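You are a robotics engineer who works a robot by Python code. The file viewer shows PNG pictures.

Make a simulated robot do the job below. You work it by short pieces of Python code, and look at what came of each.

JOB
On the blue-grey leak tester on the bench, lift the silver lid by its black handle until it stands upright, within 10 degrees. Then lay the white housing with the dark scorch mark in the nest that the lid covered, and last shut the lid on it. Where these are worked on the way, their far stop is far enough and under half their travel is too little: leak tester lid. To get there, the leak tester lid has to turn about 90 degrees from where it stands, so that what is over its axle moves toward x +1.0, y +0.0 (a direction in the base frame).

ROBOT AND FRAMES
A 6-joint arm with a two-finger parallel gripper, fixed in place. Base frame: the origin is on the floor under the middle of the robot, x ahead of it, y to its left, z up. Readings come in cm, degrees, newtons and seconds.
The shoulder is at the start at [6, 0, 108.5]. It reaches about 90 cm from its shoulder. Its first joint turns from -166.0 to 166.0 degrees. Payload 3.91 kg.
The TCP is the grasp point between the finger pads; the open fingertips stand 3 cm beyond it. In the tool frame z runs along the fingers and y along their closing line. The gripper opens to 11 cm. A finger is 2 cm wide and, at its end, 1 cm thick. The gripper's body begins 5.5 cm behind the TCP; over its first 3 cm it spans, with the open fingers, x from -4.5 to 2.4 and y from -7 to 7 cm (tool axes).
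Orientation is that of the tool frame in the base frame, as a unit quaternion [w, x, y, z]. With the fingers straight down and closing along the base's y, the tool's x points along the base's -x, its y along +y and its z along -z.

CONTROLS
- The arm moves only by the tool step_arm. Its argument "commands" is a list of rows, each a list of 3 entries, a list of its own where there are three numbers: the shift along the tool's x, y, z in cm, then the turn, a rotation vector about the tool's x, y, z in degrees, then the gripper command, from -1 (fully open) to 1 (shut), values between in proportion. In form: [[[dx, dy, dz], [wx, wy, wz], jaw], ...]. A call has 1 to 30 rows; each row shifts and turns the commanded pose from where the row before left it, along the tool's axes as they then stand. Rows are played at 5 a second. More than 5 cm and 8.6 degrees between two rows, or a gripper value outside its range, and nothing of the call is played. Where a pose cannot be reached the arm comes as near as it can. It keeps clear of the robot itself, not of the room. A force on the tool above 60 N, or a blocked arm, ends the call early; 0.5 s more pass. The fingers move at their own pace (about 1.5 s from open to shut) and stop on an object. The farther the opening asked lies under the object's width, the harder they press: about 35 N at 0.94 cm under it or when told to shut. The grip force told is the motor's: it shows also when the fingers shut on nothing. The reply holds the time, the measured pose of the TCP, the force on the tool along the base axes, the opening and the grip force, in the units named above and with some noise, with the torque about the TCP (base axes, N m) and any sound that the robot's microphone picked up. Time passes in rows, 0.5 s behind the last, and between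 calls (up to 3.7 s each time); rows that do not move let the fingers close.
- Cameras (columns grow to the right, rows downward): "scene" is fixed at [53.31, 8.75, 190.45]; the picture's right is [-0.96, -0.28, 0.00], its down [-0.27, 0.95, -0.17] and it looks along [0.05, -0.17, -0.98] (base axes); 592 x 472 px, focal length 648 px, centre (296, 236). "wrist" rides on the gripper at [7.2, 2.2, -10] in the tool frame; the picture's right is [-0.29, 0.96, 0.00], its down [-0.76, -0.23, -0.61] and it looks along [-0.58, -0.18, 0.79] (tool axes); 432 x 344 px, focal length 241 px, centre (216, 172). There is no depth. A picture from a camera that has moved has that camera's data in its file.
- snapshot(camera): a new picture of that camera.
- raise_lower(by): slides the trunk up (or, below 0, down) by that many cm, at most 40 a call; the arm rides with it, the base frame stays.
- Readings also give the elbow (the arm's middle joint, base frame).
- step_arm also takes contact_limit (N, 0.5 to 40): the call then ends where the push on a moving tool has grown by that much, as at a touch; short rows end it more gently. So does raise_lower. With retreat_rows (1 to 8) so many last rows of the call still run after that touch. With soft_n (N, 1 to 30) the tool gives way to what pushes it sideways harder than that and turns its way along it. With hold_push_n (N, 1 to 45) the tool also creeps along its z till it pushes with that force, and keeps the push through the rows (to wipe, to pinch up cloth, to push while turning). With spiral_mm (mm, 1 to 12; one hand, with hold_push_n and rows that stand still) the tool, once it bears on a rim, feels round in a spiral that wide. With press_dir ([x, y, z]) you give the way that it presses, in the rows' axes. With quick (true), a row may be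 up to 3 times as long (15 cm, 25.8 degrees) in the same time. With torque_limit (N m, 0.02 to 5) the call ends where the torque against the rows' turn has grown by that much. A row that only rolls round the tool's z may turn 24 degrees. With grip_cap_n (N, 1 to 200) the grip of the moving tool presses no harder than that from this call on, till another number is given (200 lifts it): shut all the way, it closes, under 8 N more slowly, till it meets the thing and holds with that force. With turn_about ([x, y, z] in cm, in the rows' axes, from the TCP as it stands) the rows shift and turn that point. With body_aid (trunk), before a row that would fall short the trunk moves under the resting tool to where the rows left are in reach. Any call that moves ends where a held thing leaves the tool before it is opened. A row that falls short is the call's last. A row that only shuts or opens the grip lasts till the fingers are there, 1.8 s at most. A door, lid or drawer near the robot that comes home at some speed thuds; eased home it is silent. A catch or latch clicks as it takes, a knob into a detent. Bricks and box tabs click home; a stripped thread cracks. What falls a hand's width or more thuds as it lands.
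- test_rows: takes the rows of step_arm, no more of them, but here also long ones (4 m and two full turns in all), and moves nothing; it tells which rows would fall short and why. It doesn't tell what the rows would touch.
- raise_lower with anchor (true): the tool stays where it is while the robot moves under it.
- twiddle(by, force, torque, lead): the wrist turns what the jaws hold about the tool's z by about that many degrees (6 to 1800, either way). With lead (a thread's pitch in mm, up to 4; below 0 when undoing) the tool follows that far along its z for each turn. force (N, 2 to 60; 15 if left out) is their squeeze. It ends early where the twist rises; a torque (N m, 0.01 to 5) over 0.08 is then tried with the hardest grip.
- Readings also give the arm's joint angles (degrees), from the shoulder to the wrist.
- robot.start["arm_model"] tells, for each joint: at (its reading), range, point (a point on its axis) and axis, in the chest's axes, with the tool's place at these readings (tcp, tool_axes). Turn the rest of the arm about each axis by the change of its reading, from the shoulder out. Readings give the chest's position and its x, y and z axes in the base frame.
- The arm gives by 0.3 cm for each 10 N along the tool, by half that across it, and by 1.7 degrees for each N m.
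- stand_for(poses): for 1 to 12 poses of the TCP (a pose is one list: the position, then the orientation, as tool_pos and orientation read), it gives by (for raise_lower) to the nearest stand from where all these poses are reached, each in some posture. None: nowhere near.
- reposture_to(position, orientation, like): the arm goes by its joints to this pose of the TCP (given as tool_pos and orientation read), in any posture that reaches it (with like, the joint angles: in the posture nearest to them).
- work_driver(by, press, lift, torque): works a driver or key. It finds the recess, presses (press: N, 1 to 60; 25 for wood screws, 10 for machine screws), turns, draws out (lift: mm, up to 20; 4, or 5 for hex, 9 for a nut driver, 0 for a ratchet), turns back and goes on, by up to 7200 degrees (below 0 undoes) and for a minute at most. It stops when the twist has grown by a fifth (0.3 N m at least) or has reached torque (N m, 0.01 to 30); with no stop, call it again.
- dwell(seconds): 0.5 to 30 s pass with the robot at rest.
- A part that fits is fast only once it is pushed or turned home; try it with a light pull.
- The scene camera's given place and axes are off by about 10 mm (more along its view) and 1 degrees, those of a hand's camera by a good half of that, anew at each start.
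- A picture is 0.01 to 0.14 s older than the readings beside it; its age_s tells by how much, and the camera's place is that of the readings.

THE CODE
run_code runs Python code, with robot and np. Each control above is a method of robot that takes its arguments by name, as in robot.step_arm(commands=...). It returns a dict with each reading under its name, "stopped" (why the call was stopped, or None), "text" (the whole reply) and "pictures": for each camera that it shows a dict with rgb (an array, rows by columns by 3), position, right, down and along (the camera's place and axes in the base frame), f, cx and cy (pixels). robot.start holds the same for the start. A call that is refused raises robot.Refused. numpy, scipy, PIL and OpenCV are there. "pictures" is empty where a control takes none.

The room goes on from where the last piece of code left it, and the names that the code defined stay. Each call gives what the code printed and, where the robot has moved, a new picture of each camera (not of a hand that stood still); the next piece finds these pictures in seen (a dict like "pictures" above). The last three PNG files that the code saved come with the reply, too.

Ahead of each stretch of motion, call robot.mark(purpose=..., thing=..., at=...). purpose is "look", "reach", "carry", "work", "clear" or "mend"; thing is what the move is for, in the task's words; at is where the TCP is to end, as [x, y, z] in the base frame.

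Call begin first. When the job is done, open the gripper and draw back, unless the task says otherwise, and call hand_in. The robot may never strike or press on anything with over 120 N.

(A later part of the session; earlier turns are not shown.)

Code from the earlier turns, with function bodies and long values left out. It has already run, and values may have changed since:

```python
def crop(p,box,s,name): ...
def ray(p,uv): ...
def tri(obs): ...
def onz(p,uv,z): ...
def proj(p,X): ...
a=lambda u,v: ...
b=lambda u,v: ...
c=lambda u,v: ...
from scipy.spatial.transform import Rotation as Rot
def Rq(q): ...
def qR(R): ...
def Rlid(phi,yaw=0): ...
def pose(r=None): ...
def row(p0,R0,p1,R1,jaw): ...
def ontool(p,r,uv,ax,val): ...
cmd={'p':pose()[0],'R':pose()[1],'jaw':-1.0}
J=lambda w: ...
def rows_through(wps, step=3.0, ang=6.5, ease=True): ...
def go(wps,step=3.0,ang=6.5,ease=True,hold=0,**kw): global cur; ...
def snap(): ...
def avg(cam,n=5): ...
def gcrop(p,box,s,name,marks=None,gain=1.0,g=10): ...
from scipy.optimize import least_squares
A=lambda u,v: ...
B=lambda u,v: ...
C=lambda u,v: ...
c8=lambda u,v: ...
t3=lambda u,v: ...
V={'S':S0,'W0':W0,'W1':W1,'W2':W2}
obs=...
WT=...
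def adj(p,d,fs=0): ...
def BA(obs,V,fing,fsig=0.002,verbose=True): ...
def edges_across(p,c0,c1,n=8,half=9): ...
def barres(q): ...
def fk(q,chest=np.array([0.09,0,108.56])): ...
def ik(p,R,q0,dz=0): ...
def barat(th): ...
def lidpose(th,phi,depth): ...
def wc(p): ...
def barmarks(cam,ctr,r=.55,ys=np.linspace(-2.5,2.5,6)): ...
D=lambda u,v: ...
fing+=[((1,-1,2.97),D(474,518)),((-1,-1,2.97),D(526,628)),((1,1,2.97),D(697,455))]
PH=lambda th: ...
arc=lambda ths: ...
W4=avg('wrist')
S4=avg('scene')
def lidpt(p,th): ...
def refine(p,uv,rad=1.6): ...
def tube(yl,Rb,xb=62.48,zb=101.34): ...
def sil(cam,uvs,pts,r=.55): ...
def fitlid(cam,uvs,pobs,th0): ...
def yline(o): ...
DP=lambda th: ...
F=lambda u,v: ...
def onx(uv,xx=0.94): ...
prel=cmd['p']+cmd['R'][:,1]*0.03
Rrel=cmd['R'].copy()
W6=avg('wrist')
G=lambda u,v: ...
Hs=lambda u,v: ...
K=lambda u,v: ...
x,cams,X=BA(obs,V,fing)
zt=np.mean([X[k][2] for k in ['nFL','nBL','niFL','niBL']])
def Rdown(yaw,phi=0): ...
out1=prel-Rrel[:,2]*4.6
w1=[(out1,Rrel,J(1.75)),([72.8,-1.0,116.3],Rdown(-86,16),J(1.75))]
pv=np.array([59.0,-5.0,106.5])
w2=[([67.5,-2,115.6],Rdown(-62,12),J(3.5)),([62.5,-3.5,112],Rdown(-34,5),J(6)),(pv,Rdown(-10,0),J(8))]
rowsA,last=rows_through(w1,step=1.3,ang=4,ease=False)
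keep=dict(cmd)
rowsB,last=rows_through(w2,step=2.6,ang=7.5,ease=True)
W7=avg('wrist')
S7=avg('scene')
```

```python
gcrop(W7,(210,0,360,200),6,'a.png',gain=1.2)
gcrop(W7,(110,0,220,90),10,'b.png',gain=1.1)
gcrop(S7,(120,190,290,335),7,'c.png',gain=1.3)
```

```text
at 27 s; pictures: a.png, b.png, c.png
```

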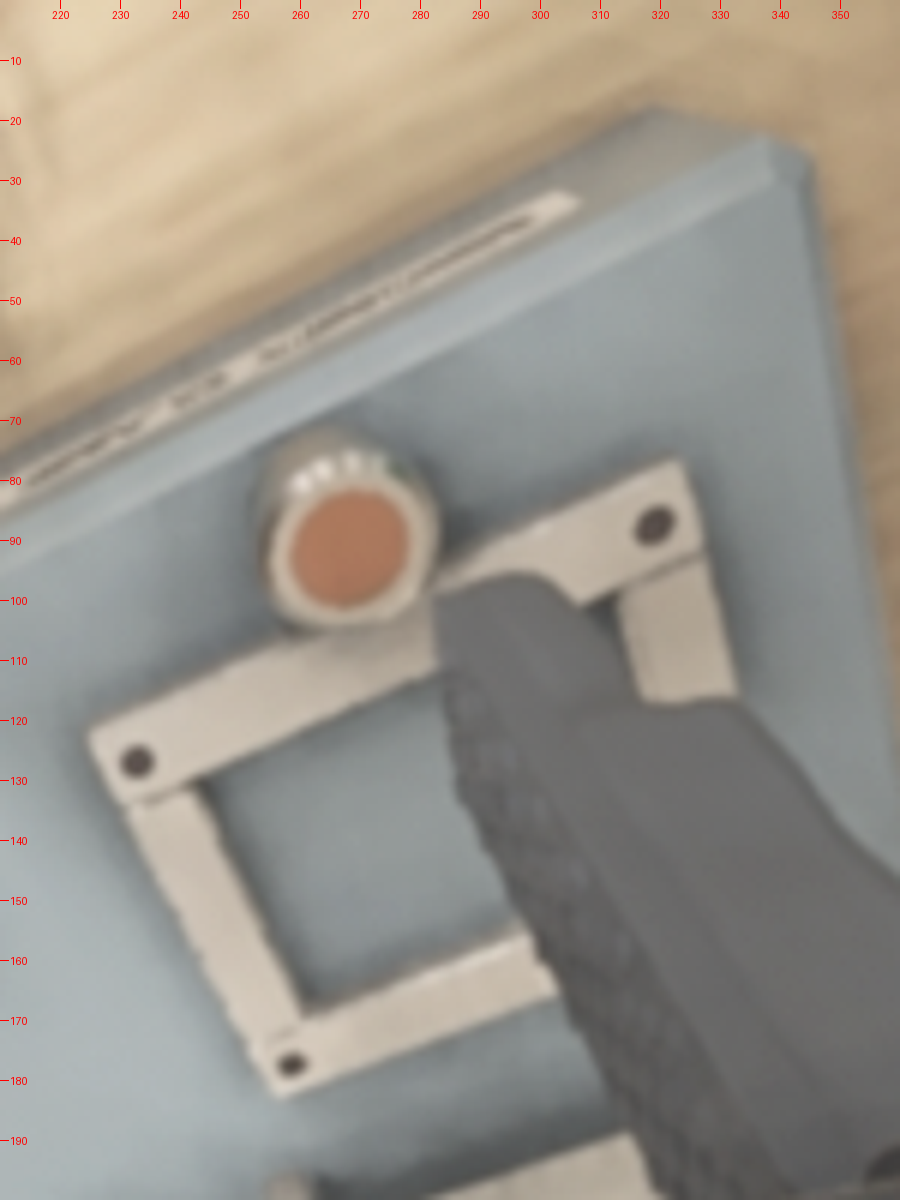

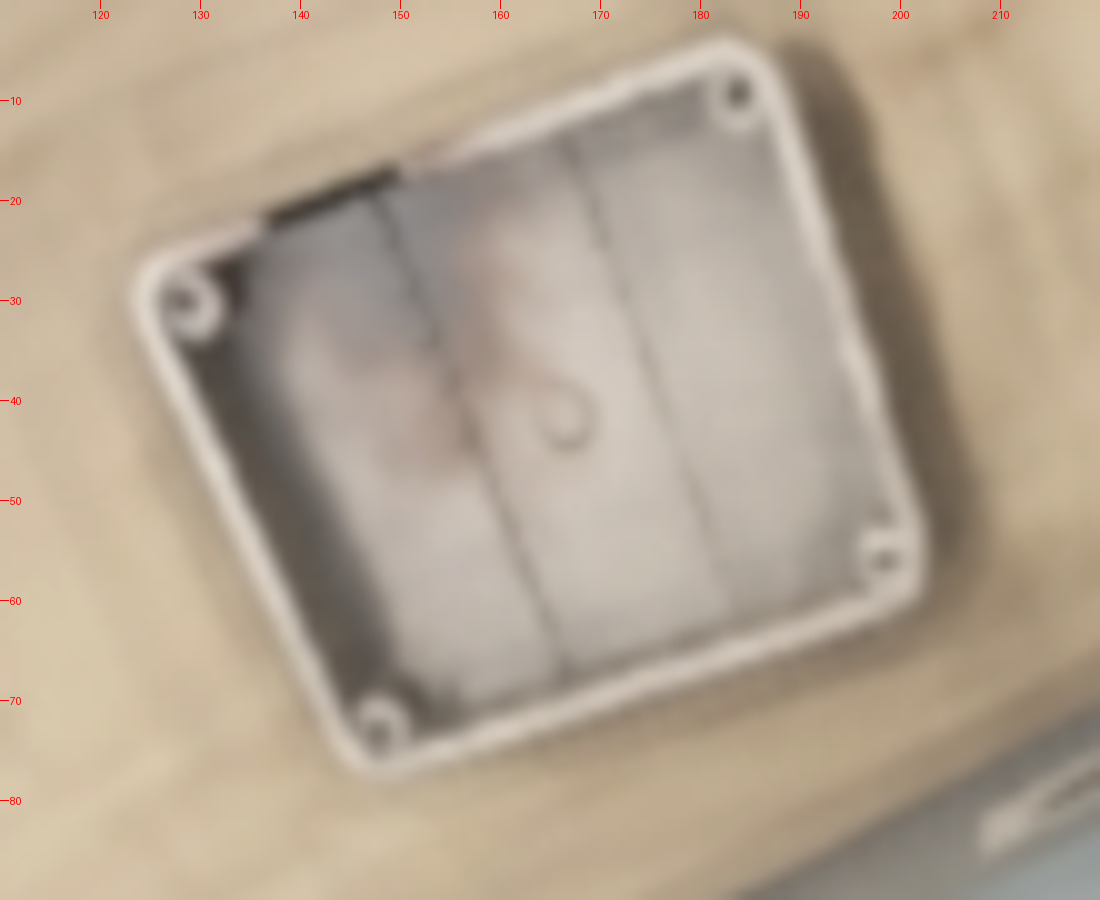

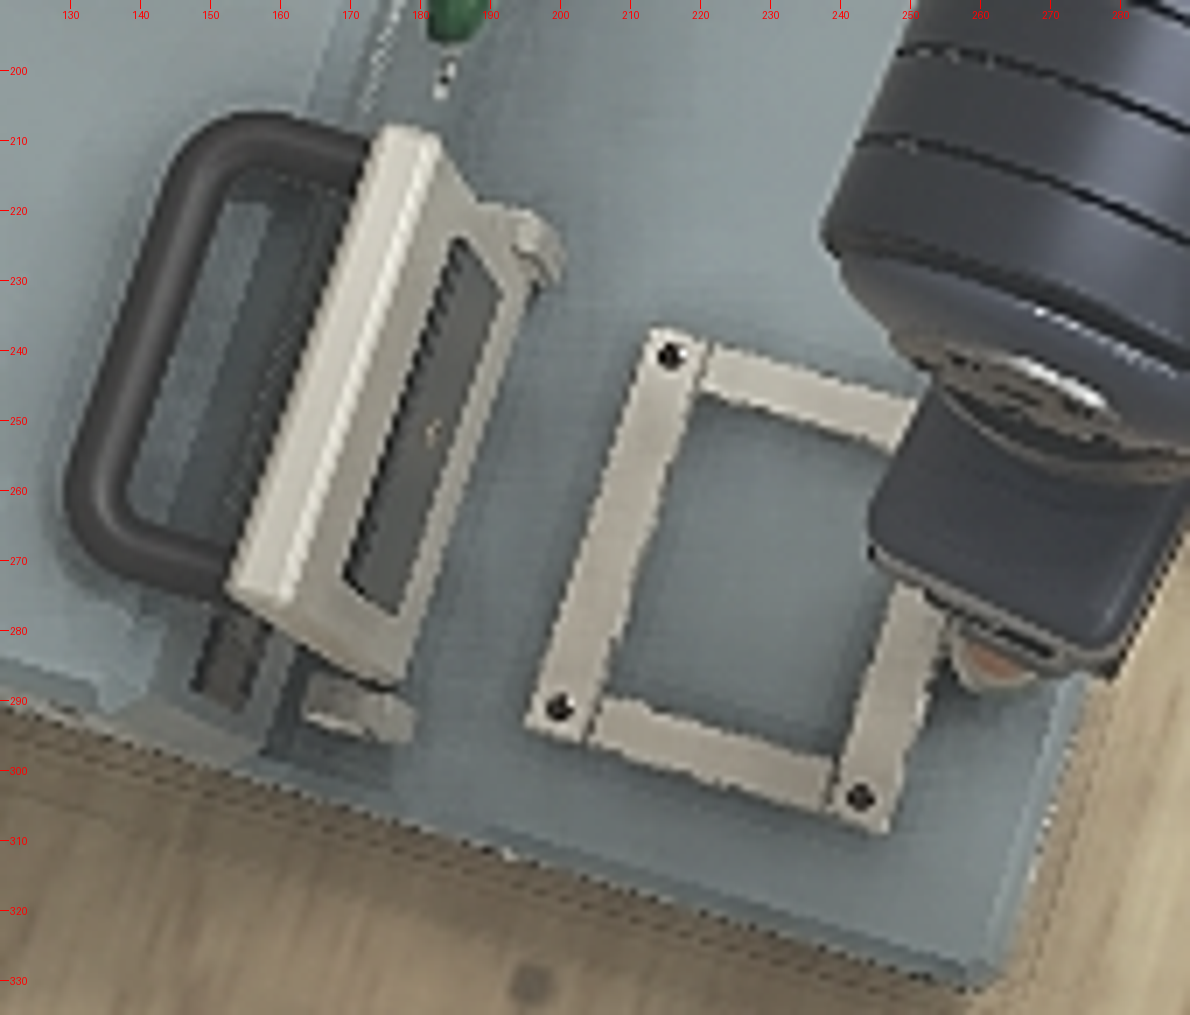

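```python
M=lambda u,v:(210+u/6,v/6); N=lambda u,v:(110+u/10,v/10); Q=lambda u,v:(120+u/7,190+v/7)
V['W7']=W7
for k,uv in {'h1':N(738,94),'h2':N(884,558),'h3':N(380,730),'h4':N(180,300),'green':D(485,621),'nFL':M(682,456),'sFL':M(655,525),'bB':D(1221,392)}.items(): obs[k]['W7']=uv
obs['b7']={'W7':D(165,465),'S':C(1055,107)}
obs['sFR']={'W7':M(137,762),'W6':G(503,864)}
obs['sBR']={'W7':M(291,1064),'S':Q(670,355)}
obs['nFR']={'W7':M(84,733),'W6':G(487,908)}
obs['nBR']={'W7':M(280,1099),'S':Q(651,324)}
obs['niFR']={'W7':M(197,783),'W6':G(527,817)}
obs['niBR']={'W7':M(303,1023),'S':Q(697,391)}
obs['deck']={'W7':M(776,181),'W2':A(175,288),'W1':B(502,324),'W3':D(33,192)}
obs['hc']={'W7':N(563,415),'W4':K(330,947),'W6':G(247,988),'W3':D(172,866),'W2':A(232,1067)}
fing+=[((1,-1,8.0),D(313,567)),((-1,-1,8.0),D(373,668)),((1,1,8.0),D(888,398))]
x,cams,X=BA(obs,V,fing)
```

```text
cost 26.16705414983324 185 S [-0.54 -0.63  0.39  0.59  0.52  0.08] W [0.22 0.07 1.43 0.04 0.11 0.69] f [0.01 0.05] bench 89.834160758423 0.1641719679072973 fing [-0.06  0.1   0.15]
bA [56.99  9.37 89.84] [0.1  0.07 0.17] {'S': 0.2, 'W0': 0.2, 'W1': 0.1, 'W2': 0.3}
bB [68.98  8.52 89.84] [0.12 0.08 0.16] {'S': 0.1, 'W0': 0.3, 'W1': 0.0, 'W7': 0.1}
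b1 [45.93  5.14 89.83] [0.1  0.08 0.17] {'S': 0.3, 'W0': 0.1, 'W1': 0.3}
b3 [ 41.1  -17.77  89.83] [0.1  0.13 0.17] {'S': 0.0, 'W0': 0.2, 'W1': 0.2}
b4 [ 36.47 -13.85  89.83] [0.1  0.13 0.17] {'S': 0.1, 'W0': 0.5, 'W1': 0.4}
b5 [ 39.8  -21.98  89.84] [0.1  0.14 0.17] {'S': 0.1, 'W0': 0.1, 'W1': 0.1}
b6 [ 39.88 -29.5   89.83] [0.12 0.17 0.17] {'S': 0.1, 'W1': 0.4}
green [ 62.93 -10.44  95.93] [0.07 0.08 0.15] {'S': 0.4, 'W0': 0.1, 'W1': 0.2, 'W2': 0.2, 'W3': 0.5, 'W6': 0.6, 'W7': 0.1}
rearL [73.32  3.26 97.95] [0.13 0.08 0.2 ] {'S': 0.0, 'W2': 0.0}
rearR [73.37 -5.3  97.87] [0.13 0.1  0.17] {'S': 0.6, 'W1': 0.7, 'W2': 0.2, 'W3': 0.2}
FL [59.54  3.39 97.56] [0.09 0.06 0.19] {'S': 0.6, 'W2': 0.7, 'W1': 0.4, 'W0': 0.5, 'W3': 0.3}
FR [59.48 -5.33 97.74] [0.1  0.09 0.21] {'S': 0.2, 'W1': 0.1, 'W0': 0.7}
dT [ 74.84  -6.49 103.25] [0.12 0.09 0.17] {'S': 0.0, 'W1': 0.2, 'W2': 0.1}
dB [74.7  -6.44 99.39] [0.12 0.09 0.16] {'S': 0.2, 'W1': 0.5, 'W2': 0.4, 'W3': 0.1}
lamp [ 74.67  -9.96 101.36] [0.12 0.1  0.16] {'S': 0.5, 'W2': 0.5, 'W1': 0.2, 'W3': 0.4}
legL [62.4   3.05 97.95] [0.3  0.12 0.44] {'W2': 0.2, 'W1': 0.1, 'W0': 0.3}
legR [62.25 -4.75 98.19] [0.41 0.34 0.58] {'W2': 0.5, 'W1': 0.6, 'W0': 0.2}
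h1 [53.16 -4.67 91.22] [0.08 0.07 0.17] {'W2': 0.5, 'S': 0.5, 'W3': 0.4, 'W4': 0.3, 'W6': 0.4, 'W7': 0.4}
h2 [56.8  -5.29 91.28] [0.08 0.07 0.17] {'S': 0.0, 'W2': 0.5, 'W1': 0.3, 'W3': 0.6, 'W4': 0.3, 'W7': 0.1}
D1 [41.58  0.32 91.34] [0.1  0.12 0.39] {'W1': 0.2, 'S': 0.1}
D2 [45.2   0.88 91.25] [0.1  0.11 0.36] {'W1': 0.1, 'S': 0.0}
brL [73.05  4.19 98.25] [0.08 0.06 0.16] {'W2': 0.6, 'S': 0.4, 'W4': 0.4, 'W6': 1.0}
brR [73.09 -6.2  98.01] [0.11 0.09 0.17] {'W2': 0.1, 'S': 0.2, 'W1': 0.4, 'W3': 0.3}
h3 [ 55.88 -10.24  91.32] [0.08 0.09 0.19] {'W4': 0.2, 'W6': 0.4, 'S': 0.5, 'W7': 0.6}
h4 [52.24 -9.67 91.2 ] [0.09 0.09 0.19] {'W4': 0.1, 'W6': 0.4, 'S': 0.3, 'W7': 0.4}
nFL [62.04  3.43 95.44] [0.08 0.06 0.16] {'W4': 0.4, 'W6': 0.5, 'S': 0.4, 'W7': 0.4}
nBL [69.92  3.45 95.43] [0.08 0.06 0.26] {'W4': 0.2, 'W6': 0.1, 'S': 0.1}
niFL [63.41  2.27 95.3 ] [0.09 0.06 0.21] {'W4': 0.3, 'W6': 0.4, 'S': 0.4}
niBL [68.52  2.34 95.55] [0.09 0.07 0.26] {'W6': 0.3, 'S': 0.3}
sFL [62.71  2.9  95.59] [0.08 0.06 0.15] {'W4': 0.4, 'W6': 0.2, 'S': 0.0, 'W7': 0.1}
sBL [69.27  2.87 95.51] [0.08 0.07 0.26] {'W4': 0.2, 'W6': 0.1, 'S': 0.2}
b7 [ 57.45 -18.29  89.83] [0.09 0.12 0.17] {'W7': 0.1, 'S': 0.1}
sFR [62.7  -4.86 95.54] [0.08 0.07 0.16] {'W7': 0.2, 'W6': 0.2}
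sBR [69.32 -4.91 95.45] [0.12 0.08 0.23] {'W7': 0.1, 'S': 0.0}
nFR [61.98 -5.42 95.39] [0.08 0.07 0.17] {'W7': 0.3, 'W6': 0.3}
nBR [69.89 -5.39 95.57] [0.12 0.08 0.23] {'W7': 0.2, 'S': 0.2}
niFR [63.45 -4.24 95.56] [0.08 0.07 0.17] {'W7': 0.5, 'W6': 0.5}
niBR [68.54 -4.37 95.48] [0.12 0.08 0.24] {'W7': 0.4, 'S': 0.3}
deck [59.51  5.36 94.74] [0.09 0.06 0.19] {'W7': 0.5, 'W2': 0.5, 'W1': 0.6, 'W3': 0.4}
hc [54.54 -7.48 90.12] [0.08 0.08 0.18] {'W7': 0.3, 'W4': 0.2, 'W6': 0.4, 'W3': 0.1, 'W2': 0.1}
[array([0. , 0.2]), array([ 0.6, -0.3]), array([-0.1, -0.6]), array([0.1, 0.6]), array([-0.2, -0.2]), array([-0.2, -0.3]), array([0.2, 0.2]), array([-0.1, -0.1]), array([-0.1,  0.3]), array([0.5, 0.3]), array([-0.3, -0.1]), array([ 0.2, -0.1]), array([-0.2,  0. ]), array([-0.3,  0.2]), array([0.1, 0.2])]
at 27 s; pictures: none, as the robot has not moved
```

```python
hc=np.mean([X[k] for k in ['h1','h2','h3','h4']],0); print(hc)
ph=np.array([hc[0],hc[1],93.77]); Rh=Rdown(-10)
robot.mark(purpose='reach',thing='white housing with the dark scorch mark',at=list(map(float,ph)))
r10=go([(ph+[0.8,0.4,6],Rh,J(7.6)),(ph+[0,0,3],Rh,J(7.5)),(ph,Rh,J(7.5))],step=1.8)
W8=avg('wrist')
gcrop(W8,(90,40,340,240),5,'a.png',marks=[tuple(proj(wc(W8),X[k])) for k in X])
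```

```text
[54.52 -7.47 91.25]
10 rows; clock: 28.9
tool_pos: [54.38, -7.43, 93.73]
orientation: [-0.002, 0.089, 0.996, 0.002]
wrist_force: [0.6, -0.2, 0.4]
torque: [-0.01, 0.03, -0.03]
opening: 7.54
grip_force: 0.1
joint angles: [9.0, 44.9, 0.0, 81.0, 0.3, 54.3, 1.0]
elbow: [29.15, -3.66, 136.46]
joints allow a turn about the tool's z of: [170.0, -170.0]
trunk travel left (down, up): [-52.5, 6.5]
chest position: [0.07, 0.03, 108.54]
chest axes: [[1.0, 0.0, -0.0009], [0.0, 1.0, -0.0003], [0.0009, 0.0003, 1.0]]
err [-0.14  0.04 -0.04] [ 0.25  0.21 -0.21]
at 29 s; pictures: scene, wrist, a.png
```

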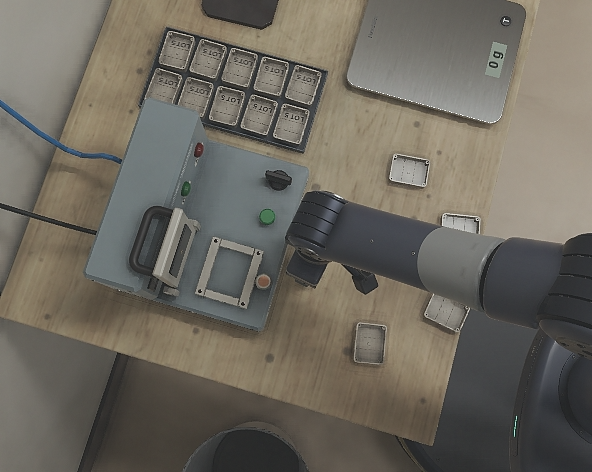

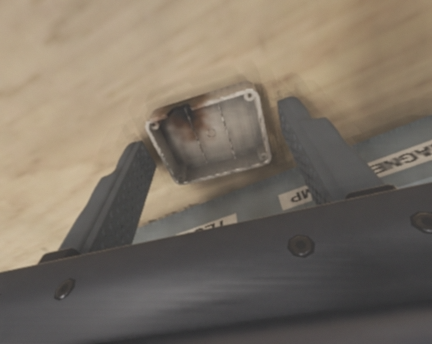

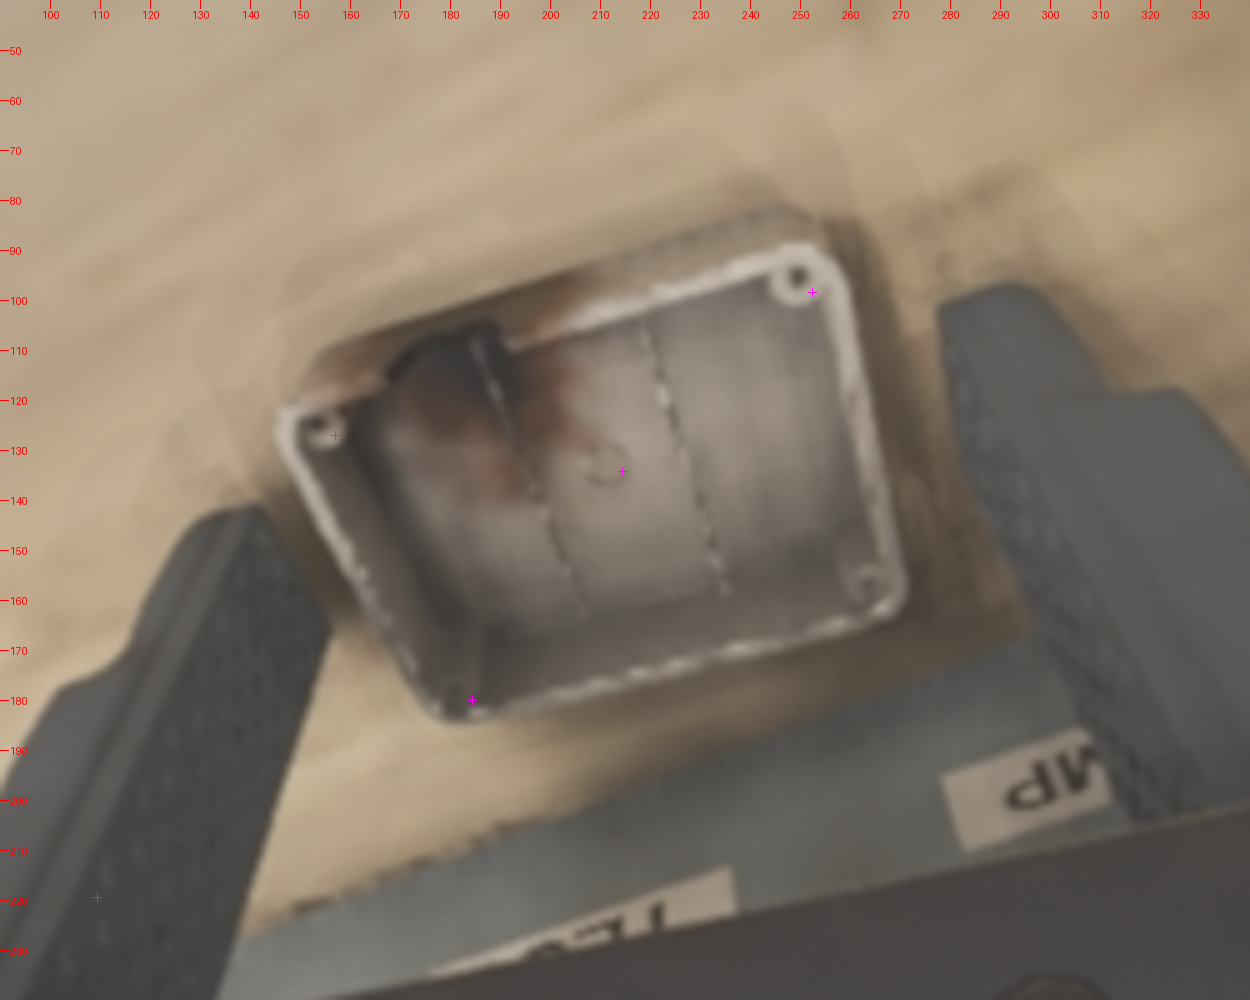

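```python
U=lambda u,v:(90+u/5,40+v/5)
V['W8']=W8
h8={'h1':U(797,276),'h2':U(868,579),'h3':U(456,694),'h4':U(318,424),'hc':U(605,465)}
for k,uv in h8.items(): obs[k]['W8']=uv
x,cams,X=BA(obs,V,fing,verbose=False); print(x[:18]); print({k:X[k] for k in ['h1','h2','h3','h4','hc','deck','nFL','nFR','nBL','nBR']})
wt=adj(WT,x[6:12],x[13])
Rm=Rdown(-10); hc=np.mean([X[k] for k in ['h1','h2','h3','h4']],0); HM={k:Rm.T@(X[k]-hc) for k in h8}; print(HM)
def pnp(uvs,flat=False):
    def f(q):
        R=Rot.from_rotvec(np.radians(q[3:])).as_matrix()
        return np.r_[np.concatenate([proj(wt,q[:3]+R@HM[k])-uv for k,uv in uvs.items()]),q[3:5]/(0.3 if flat else 5)]
    s=least_squares(f,[0,0,2.5,0,0,0]); return s.x,s.fun
print(pnp(h8,True))
```

```text
[-0.59 -0.61  0.19  0.61  0.59  0.03  0.23  0.15  1.37  0.12  0.05  0.64
  0.   -0.   89.87 -0.06  0.09  0.05]
{'h1': array([53.06, -4.7 , 91.21]), 'h2': array([56.71, -5.34, 91.21]), 'h3': array([ 55.81, -10.32,  91.35]), 'h4': array([52.16, -9.73, 91.22]), 'hc': array([54.46, -7.55, 90.14]), 'deck': array([59.44,  5.35, 94.77]), 'nFL': array([61.98,  3.41, 95.48]), 'nFR': array([61.93, -5.45, 95.43]), 'nBL': array([69.87,  3.44, 95.44]), 'nBR': array([69.85, -5.42, 95.59])}
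{'h1': array([1.84, 2.54, 0.04]), 'h2': array([-1.87,  2.54,  0.04]), 'h3': array([-1.83, -2.51, -0.11]), 'h4': array([ 1.86, -2.57,  0.03]), 'hc': array([-0.03, -0.02,  1.11])}
(array([-0.01, -0.01,  2.53,  0.03, -0.01, -0.42]), array([-0.22,  0.2 ,  0.05,  0.42,  0.25, -0.16, -0.31,  0.07,  0.31,
       -0.59,  0.11, -0.04]))
at 29 s; pictures: none, as the robot has not moved
```

```python
robot.mark(purpose='reach',thing='white housing with the dark scorch mark',at=list(map(float,ph)))
r11=go([(ph,Rh,1.0)],hold=2,grip_cap_n=14)
nest=np.mean([X[k] for k in ['sFL','sFR','sBL','sBR']],0); print(nest,np.mean([X[k] for k in ['niFL','niFR','niBL','niBR']],0))
print([np.degrees(np.arctan2(*(X[a_]-X[b_])[[1,0]])) for a_,b_ in [('sBL','sFL'),('sBR','sFR'),('sFL','sFR'),('sBL','sBR')]])
W9=avg('wrist',2)
gcrop(W9,(90,40,340,240),5,'a.png')
```

```text
3 rows; clock: 30.7
tool_pos: [54.35, -7.45, 93.77]
orientation: [-0.001, 0.086, 0.996, 0.003]
wrist_force: [-0.3, -0.1, 0.5]
mean force: [-0.23, 0.04, 0.11]
torque: [0.0, -0.02, -0.01]
opening: 5.92
grip_force: 12.3
joint angles: [9.1, 44.7, 0.0, 81.2, 0.3, 54.1, 0.6]
elbow: [29.26, -3.91, 136.38]
joints allow a turn about the tool's z of: [170.0, -170.0]
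trunk travel left (down, up): [-52.5, 6.5]
chest position: [0.07, 0.03, 108.54]
chest axes: [[1.0, 0.0, -0.0009], [0.0, 1.0, -0.0003], [0.0009, 0.0003, 1.0]]
err [-0.17  0.02  0.  ] [0.35 0.08 0.13]
[65.95 -1.02 95.55] [65.93 -1.02 95.5 ]
[np.float64(-0.19675358878951144), np.float64(-0.44728371044344817), np.float64(90.0063578944554), np.float64(90.40805012770893)]
at 31 s; pictures: scene, wrist, a.png
```

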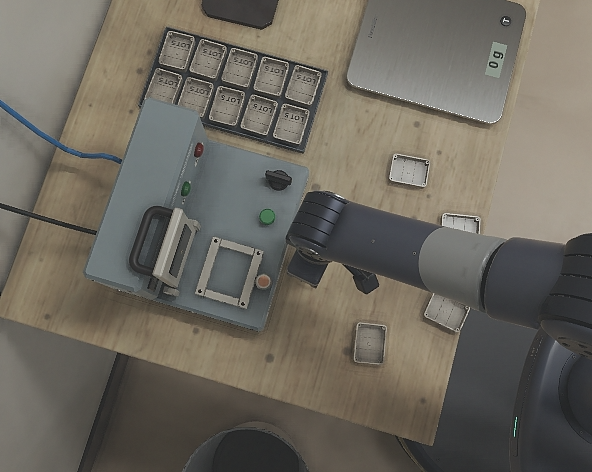

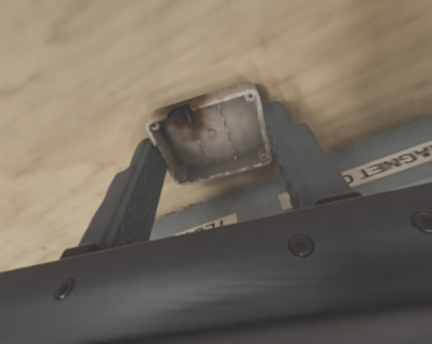

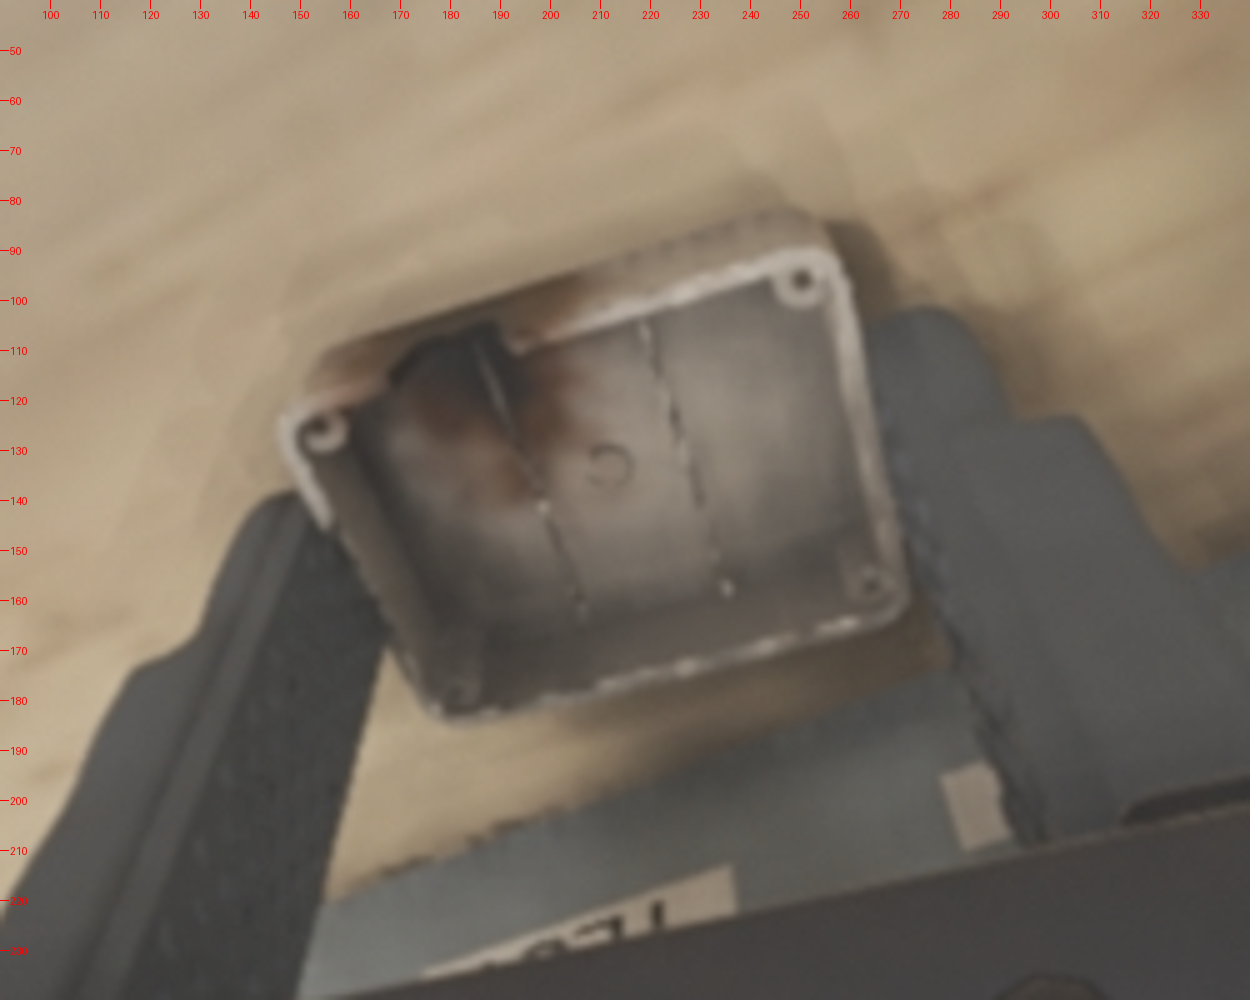

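```python
print('lid inner top',onz(cams['S'],Q(292,603),111.1),'pad',onz(cams['S'],Q(345,575),107))
cmd['p']=cmd['p']+[-0.12,0,0]   # steady offset between my running aim and the readings
Rn=Rdown(0.3); pn=np.array([65.93,-1.02,98.66])
robot.mark(purpose='carry',thing='white housing with the dark scorch mark',at=list(map(float,pn)))
p_=cmd['p'].copy()
r12=go([(p_+[0,0,4.5],Rh,1),(p_+[1.0,0.6,7.6],Rdown(-9),1),([58.5,-5.1,102.8],Rdown(-6),1),([63.5,-2.2,102.7],Rdown(-1.5),1),([65.6,-1.1,101.7],Rn,1),(pn+[0,0,1.6],Rn,1)],step=1.7)
W10=avg('wrist'); S10=avg('scene',2)
gcrop(W10,(90,20,340,240),5,'a.png',marks=[tuple(proj(wc(W10),X[k])) for k in X if k[0] in 'ns'])
```

```text
lid inner top [ 71.81   3.3  111.1 ] pad [ 71.96   2.28 107.  ]
15 rows; clock: 34.0
tool_pos: [65.98, -1.02, 100.2]
orientation: [-0.001, -0.001, 1.0, 0.001]
wrist_force: [-0.7, 0.4, 0.0]
torque: [0.0, -0.02, 0.0]
opening: 5.92
grip_force: 12.5
joint angles: [1.0, 54.8, 0.0, 49.2, 0.1, 76.0, -1.2]
elbow: [33.94, -0.4, 131.92]
joints allow a turn about the tool's z of: [170.0, -170.0]
trunk travel left (down, up): [-52.5, 6.5]
chest position: [0.11, 0.05, 108.54]
chest axes: [[1.0, 0.0, -0.0013], [0.0, 1.0, -0.0004], [0.0013, 0.0004, 1.0]]
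err [ 0.05  0.   -0.06] [ 0.11  0.11 -0.19]
at 34 s; pictures: scene, wrist, a.png
```

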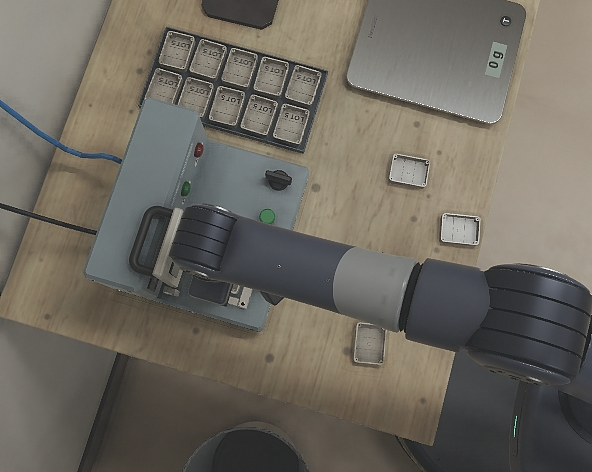

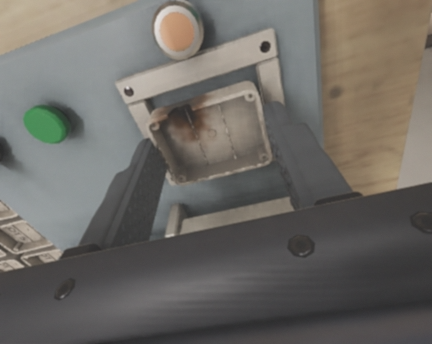

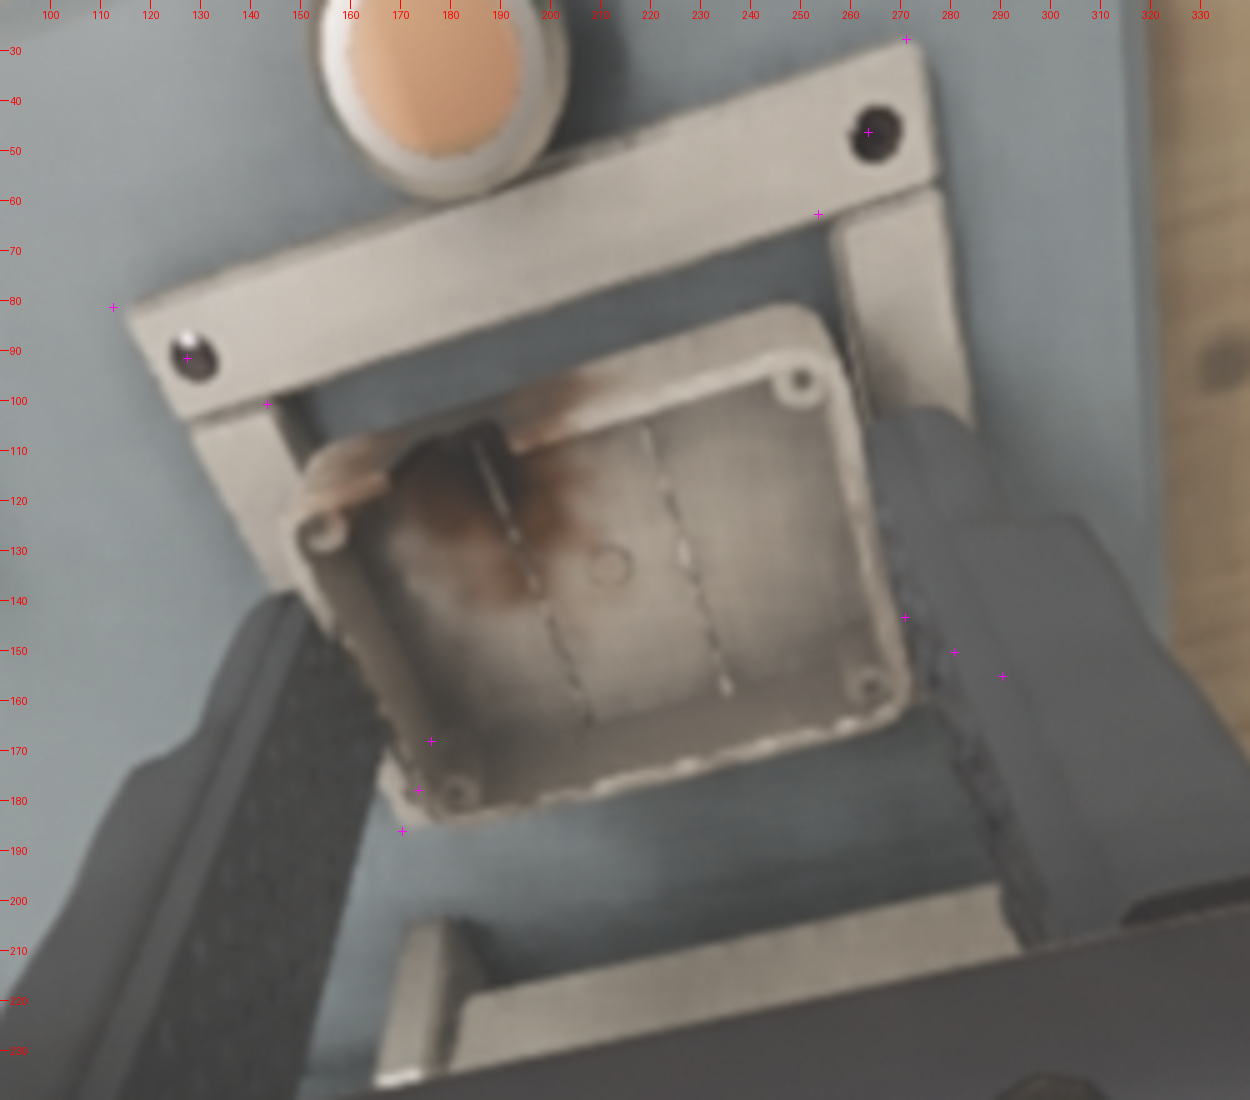

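```python
pn2=np.array([65.9,-0.95,98.45])
robot.mark(purpose='carry',thing='white housing with the dark scorch mark',at=list(map(float,pn2)))
r13=go([(pn2+[0,0,1.0],Rn,1),(pn2,Rn,1)],step=0.25,contact_limit=3,hold=2)
W11=avg('wrist',3)
gcrop(W11,(90,20,340,240),5,'a.png',marks=[tuple(proj(wc(W11),X[k])) for k in X if k[0] in 'ns'])
```

```text
12 rows; clock: 36.7
tool_pos: [65.93, -1.07, 98.8]
orientation: [-0.001, -0.001, 1.0, 0.0]
wrist_force: [-0.2, -0.6, 0.7]
torque: [0.0, 0.02, 0.0]
opening: 5.92
grip_force: 12.0
joint angles: [1.1, 55.8, 0.0, 50.2, 0.1, 74.0, -1.2]
elbow: [34.33, -0.44, 131.16]
joints allow a turn about the tool's z of: [170.0, -170.0]
trunk travel left (down, up): [-52.5, 6.5]
chest position: [0.1, 0.04, 108.54]
chest axes: [[1.0, 0.0, -0.0012], [0.0, 1.0, -0.0004], [0.0012, 0.0004, 1.0]]
stopped in row 11: the force on the tool changed by as much as was asked; the commanded pose now lies on the row's line, as far along as the tool got
err [ 0.03 -0.12  0.35] [-0.    0.11 -0.19]
at 37 s; pictures: scene, wrist, a.png
```

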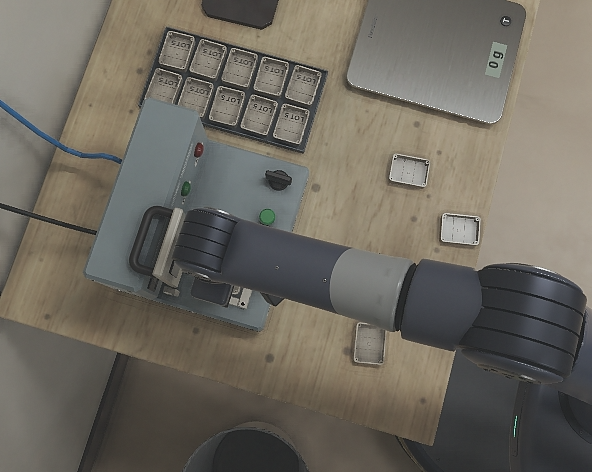

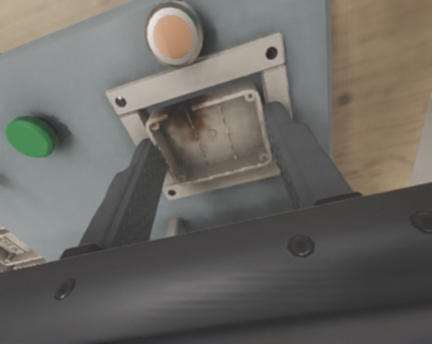

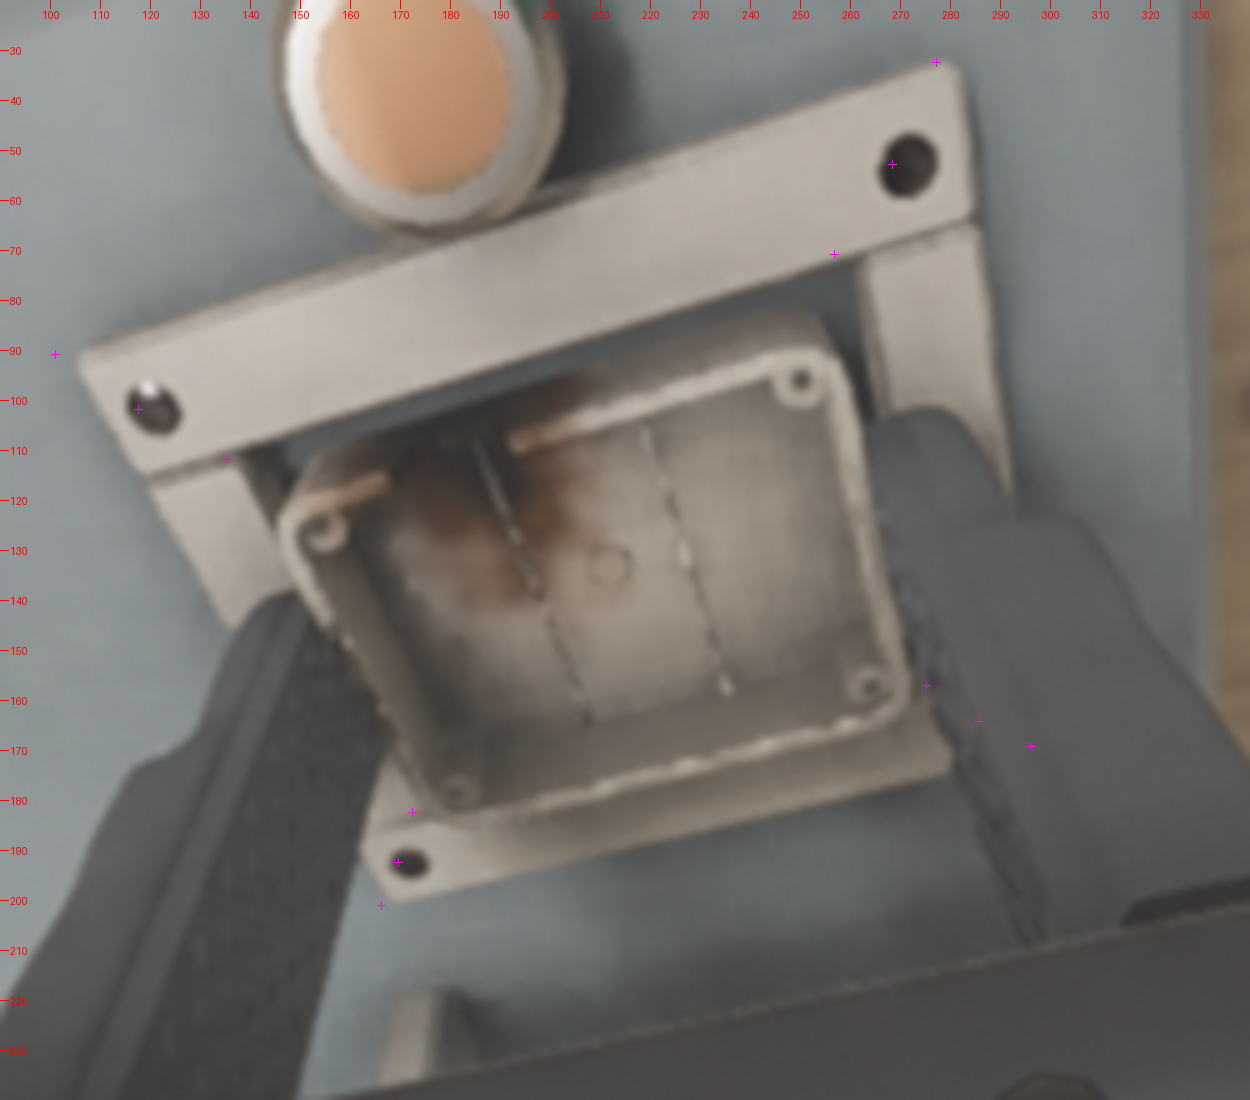

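```python
cmd['p']=np.array([65.92,-1.0,98.8]); cmd['R']=Rn
pu=np.array([65.0,-1.0,106.0])
robot.mark(purpose='clear',thing='white housing with the dark scorch mark',at=list(map(float,pu)))
rowsA=[[[0,0,0],[0,0,0],J(7.2)]]; cmd['jaw']=J(7.2)
rowsB,last=rows_through([(cmd['p']+[0,0,2.5],Rn,J(7.2)),(pu,Rn,J(7.0))],step=2.0)
cur=robot.step_arm(commands=rowsA+rowsB); print(cur['text']); cmd.update(p=last[0],R=last[1],jaw=last[2])
W12=avg('wrist')
hn=np.array([65.93,-1.02,96.27])
gcrop(W12,(110,20,330,200),6,'a.png',marks=[tuple(proj(wc(W12),X[k])) for k in X if k[0]=='s']+[tuple(proj(wc(W12),hn+Rn@HM[k]))+((0,255,255),) for k in HM])
```

```text
clock: 38.8
tool_pos: [64.97, -0.98, 105.79]
orientation: [-0.001, -0.001, 1.0, 0.0]
wrist_force: [0.4, -0.5, 0.5]
torque: [0.0, 0.02, 0.01]
opening: 7.09
grip_force: 0.1
joint angles: [1.1, 50.1, 0.0, 48.0, 0.0, 82.0, -1.2]
elbow: [31.95, -0.51, 134.03]
joints allow a turn about the tool's z of: [170.0, -170.0]
trunk travel left (down, up): [-52.5, 6.5]
chest position: [0.09, 0.05, 108.54]
chest axes: [[1.0, 0.0, -0.0011], [0.0, 1.0, -0.0004], [0.0011, 0.0004, 1.0]]
at 39 s; pictures: scene, wrist, a.png
```

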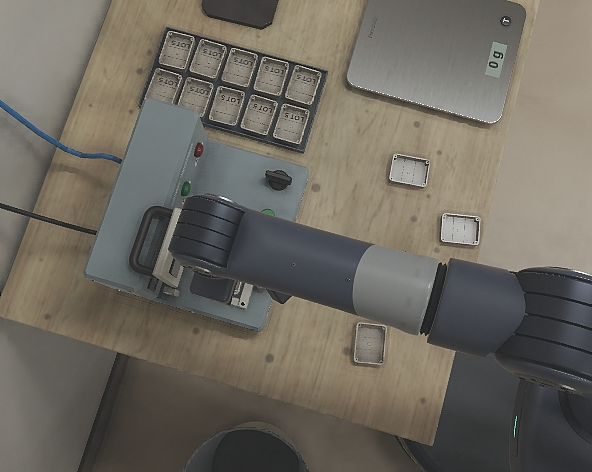

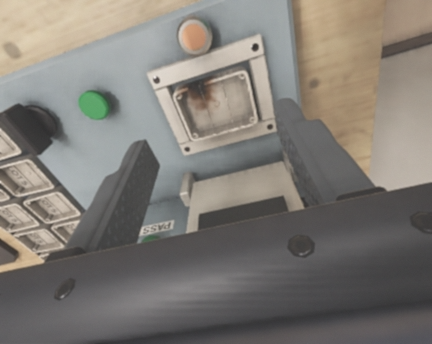

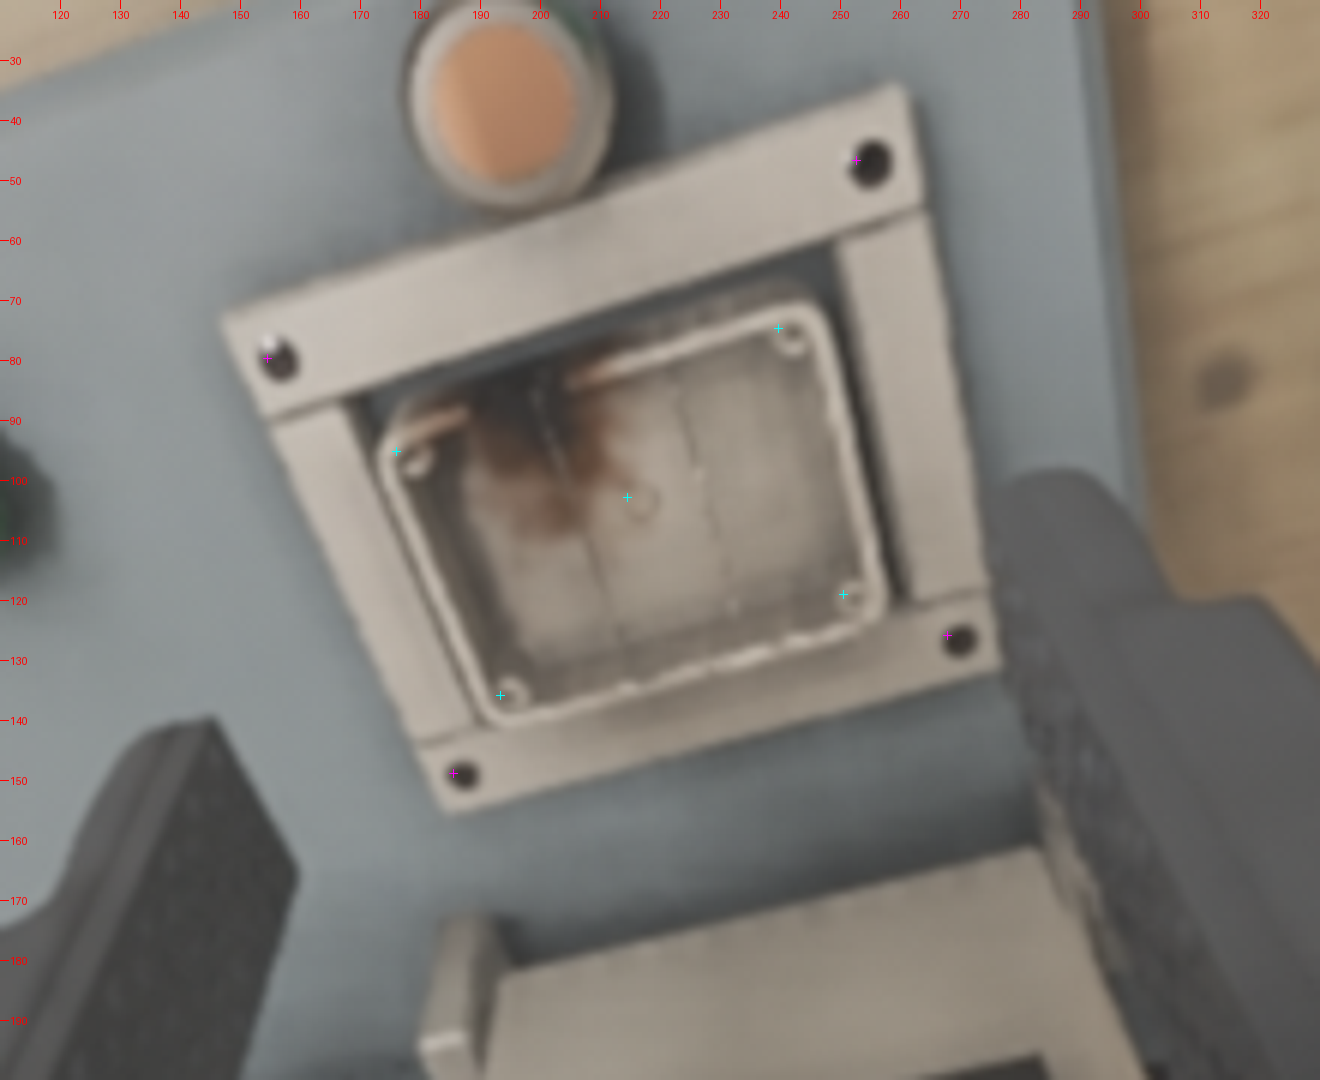

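```python
def sync(n=5):
    rs=[robot.snapshot(camera='wrist') for _ in range(n)]
    ps=[r['pictures']['wrist'] for r in rs]
    if 'tool_pos' in rs[0]:
        cmd['p']=np.mean([r['tool_pos'] for r in rs],0)
    else:
        cmd['p']=np.mean([q['position'] for q in ps],0)-cmd['R']@np.array([7.2,2.2,-10])
    print('sync',cmd['p'],list(rs[0].keys())[:6])
sync()
preg=np.array([76.12,-0.95,110.45]); pab=preg-Rrel[:,2]*4.9
robot.mark(purpose='reach',thing='black handle of the leak tester lid',at=list(map(float,pab)))
wps=[([64.8,-1,109.5],Rdown(-10,1),J(6)),([65.8,-1,113.5],Rdown(-36,6),J(4)),([69,-1,116.2],Rdown(-64,12),J(2.5)),([72.8,-0.95,116.5],Rdown(-86,16),J(1.75)),(pab,Rrel,J(1.75))]
print(robot.test_rows(commands=rows_through(wps,2.4,7.5)[0])['text'])
r14=go(wps,step=2.4,ang=7.5)
W13=avg('wrist')
gcrop(W13,(20,0,360,260),4,'a.png',marks=barmarks(wc(W13),[76.68,-0.9,108.11])+[tuple(proj(wc(W13),X[k]))+((0,255,255),) for k in ['green','brL','sFL','sBL','sFR']])
```

```text
sync [ 64.93  -0.92 105.83] ['stopped', 'text', 'taken', 'pictures']
every row is in reach
15 rows; clock: 42.5
tool_pos: [75.12, -0.95, 115.26]
orientation: [0.09, 0.702, 0.701, 0.087]
wrist_force: [0.2, -0.2, 0.1]
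torque: [-0.04, -0.03, 0.01]
opening: 1.8
grip_force: 0.1
joint angles: [0.9, 62.4, 0.0, 10.2, 0.0, 92.9, 89.3]
elbow: [37.0, -0.46, 128.27]
joints allow a turn about the tool's z of: [80.0, -260.0]
trunk travel left (down, up): [-52.5, 6.5]
chest position: [0.11, 0.05, 108.54]
chest axes: [[1.0, 0.0, -0.0013], [0.0, 1.0, -0.0004], [0.0013, 0.0004, 1.0]]
err [0.23 0.   0.07] [-0.23  0.12 -0.11]
at 43 s; pictures: scene, wrist, a.png
```

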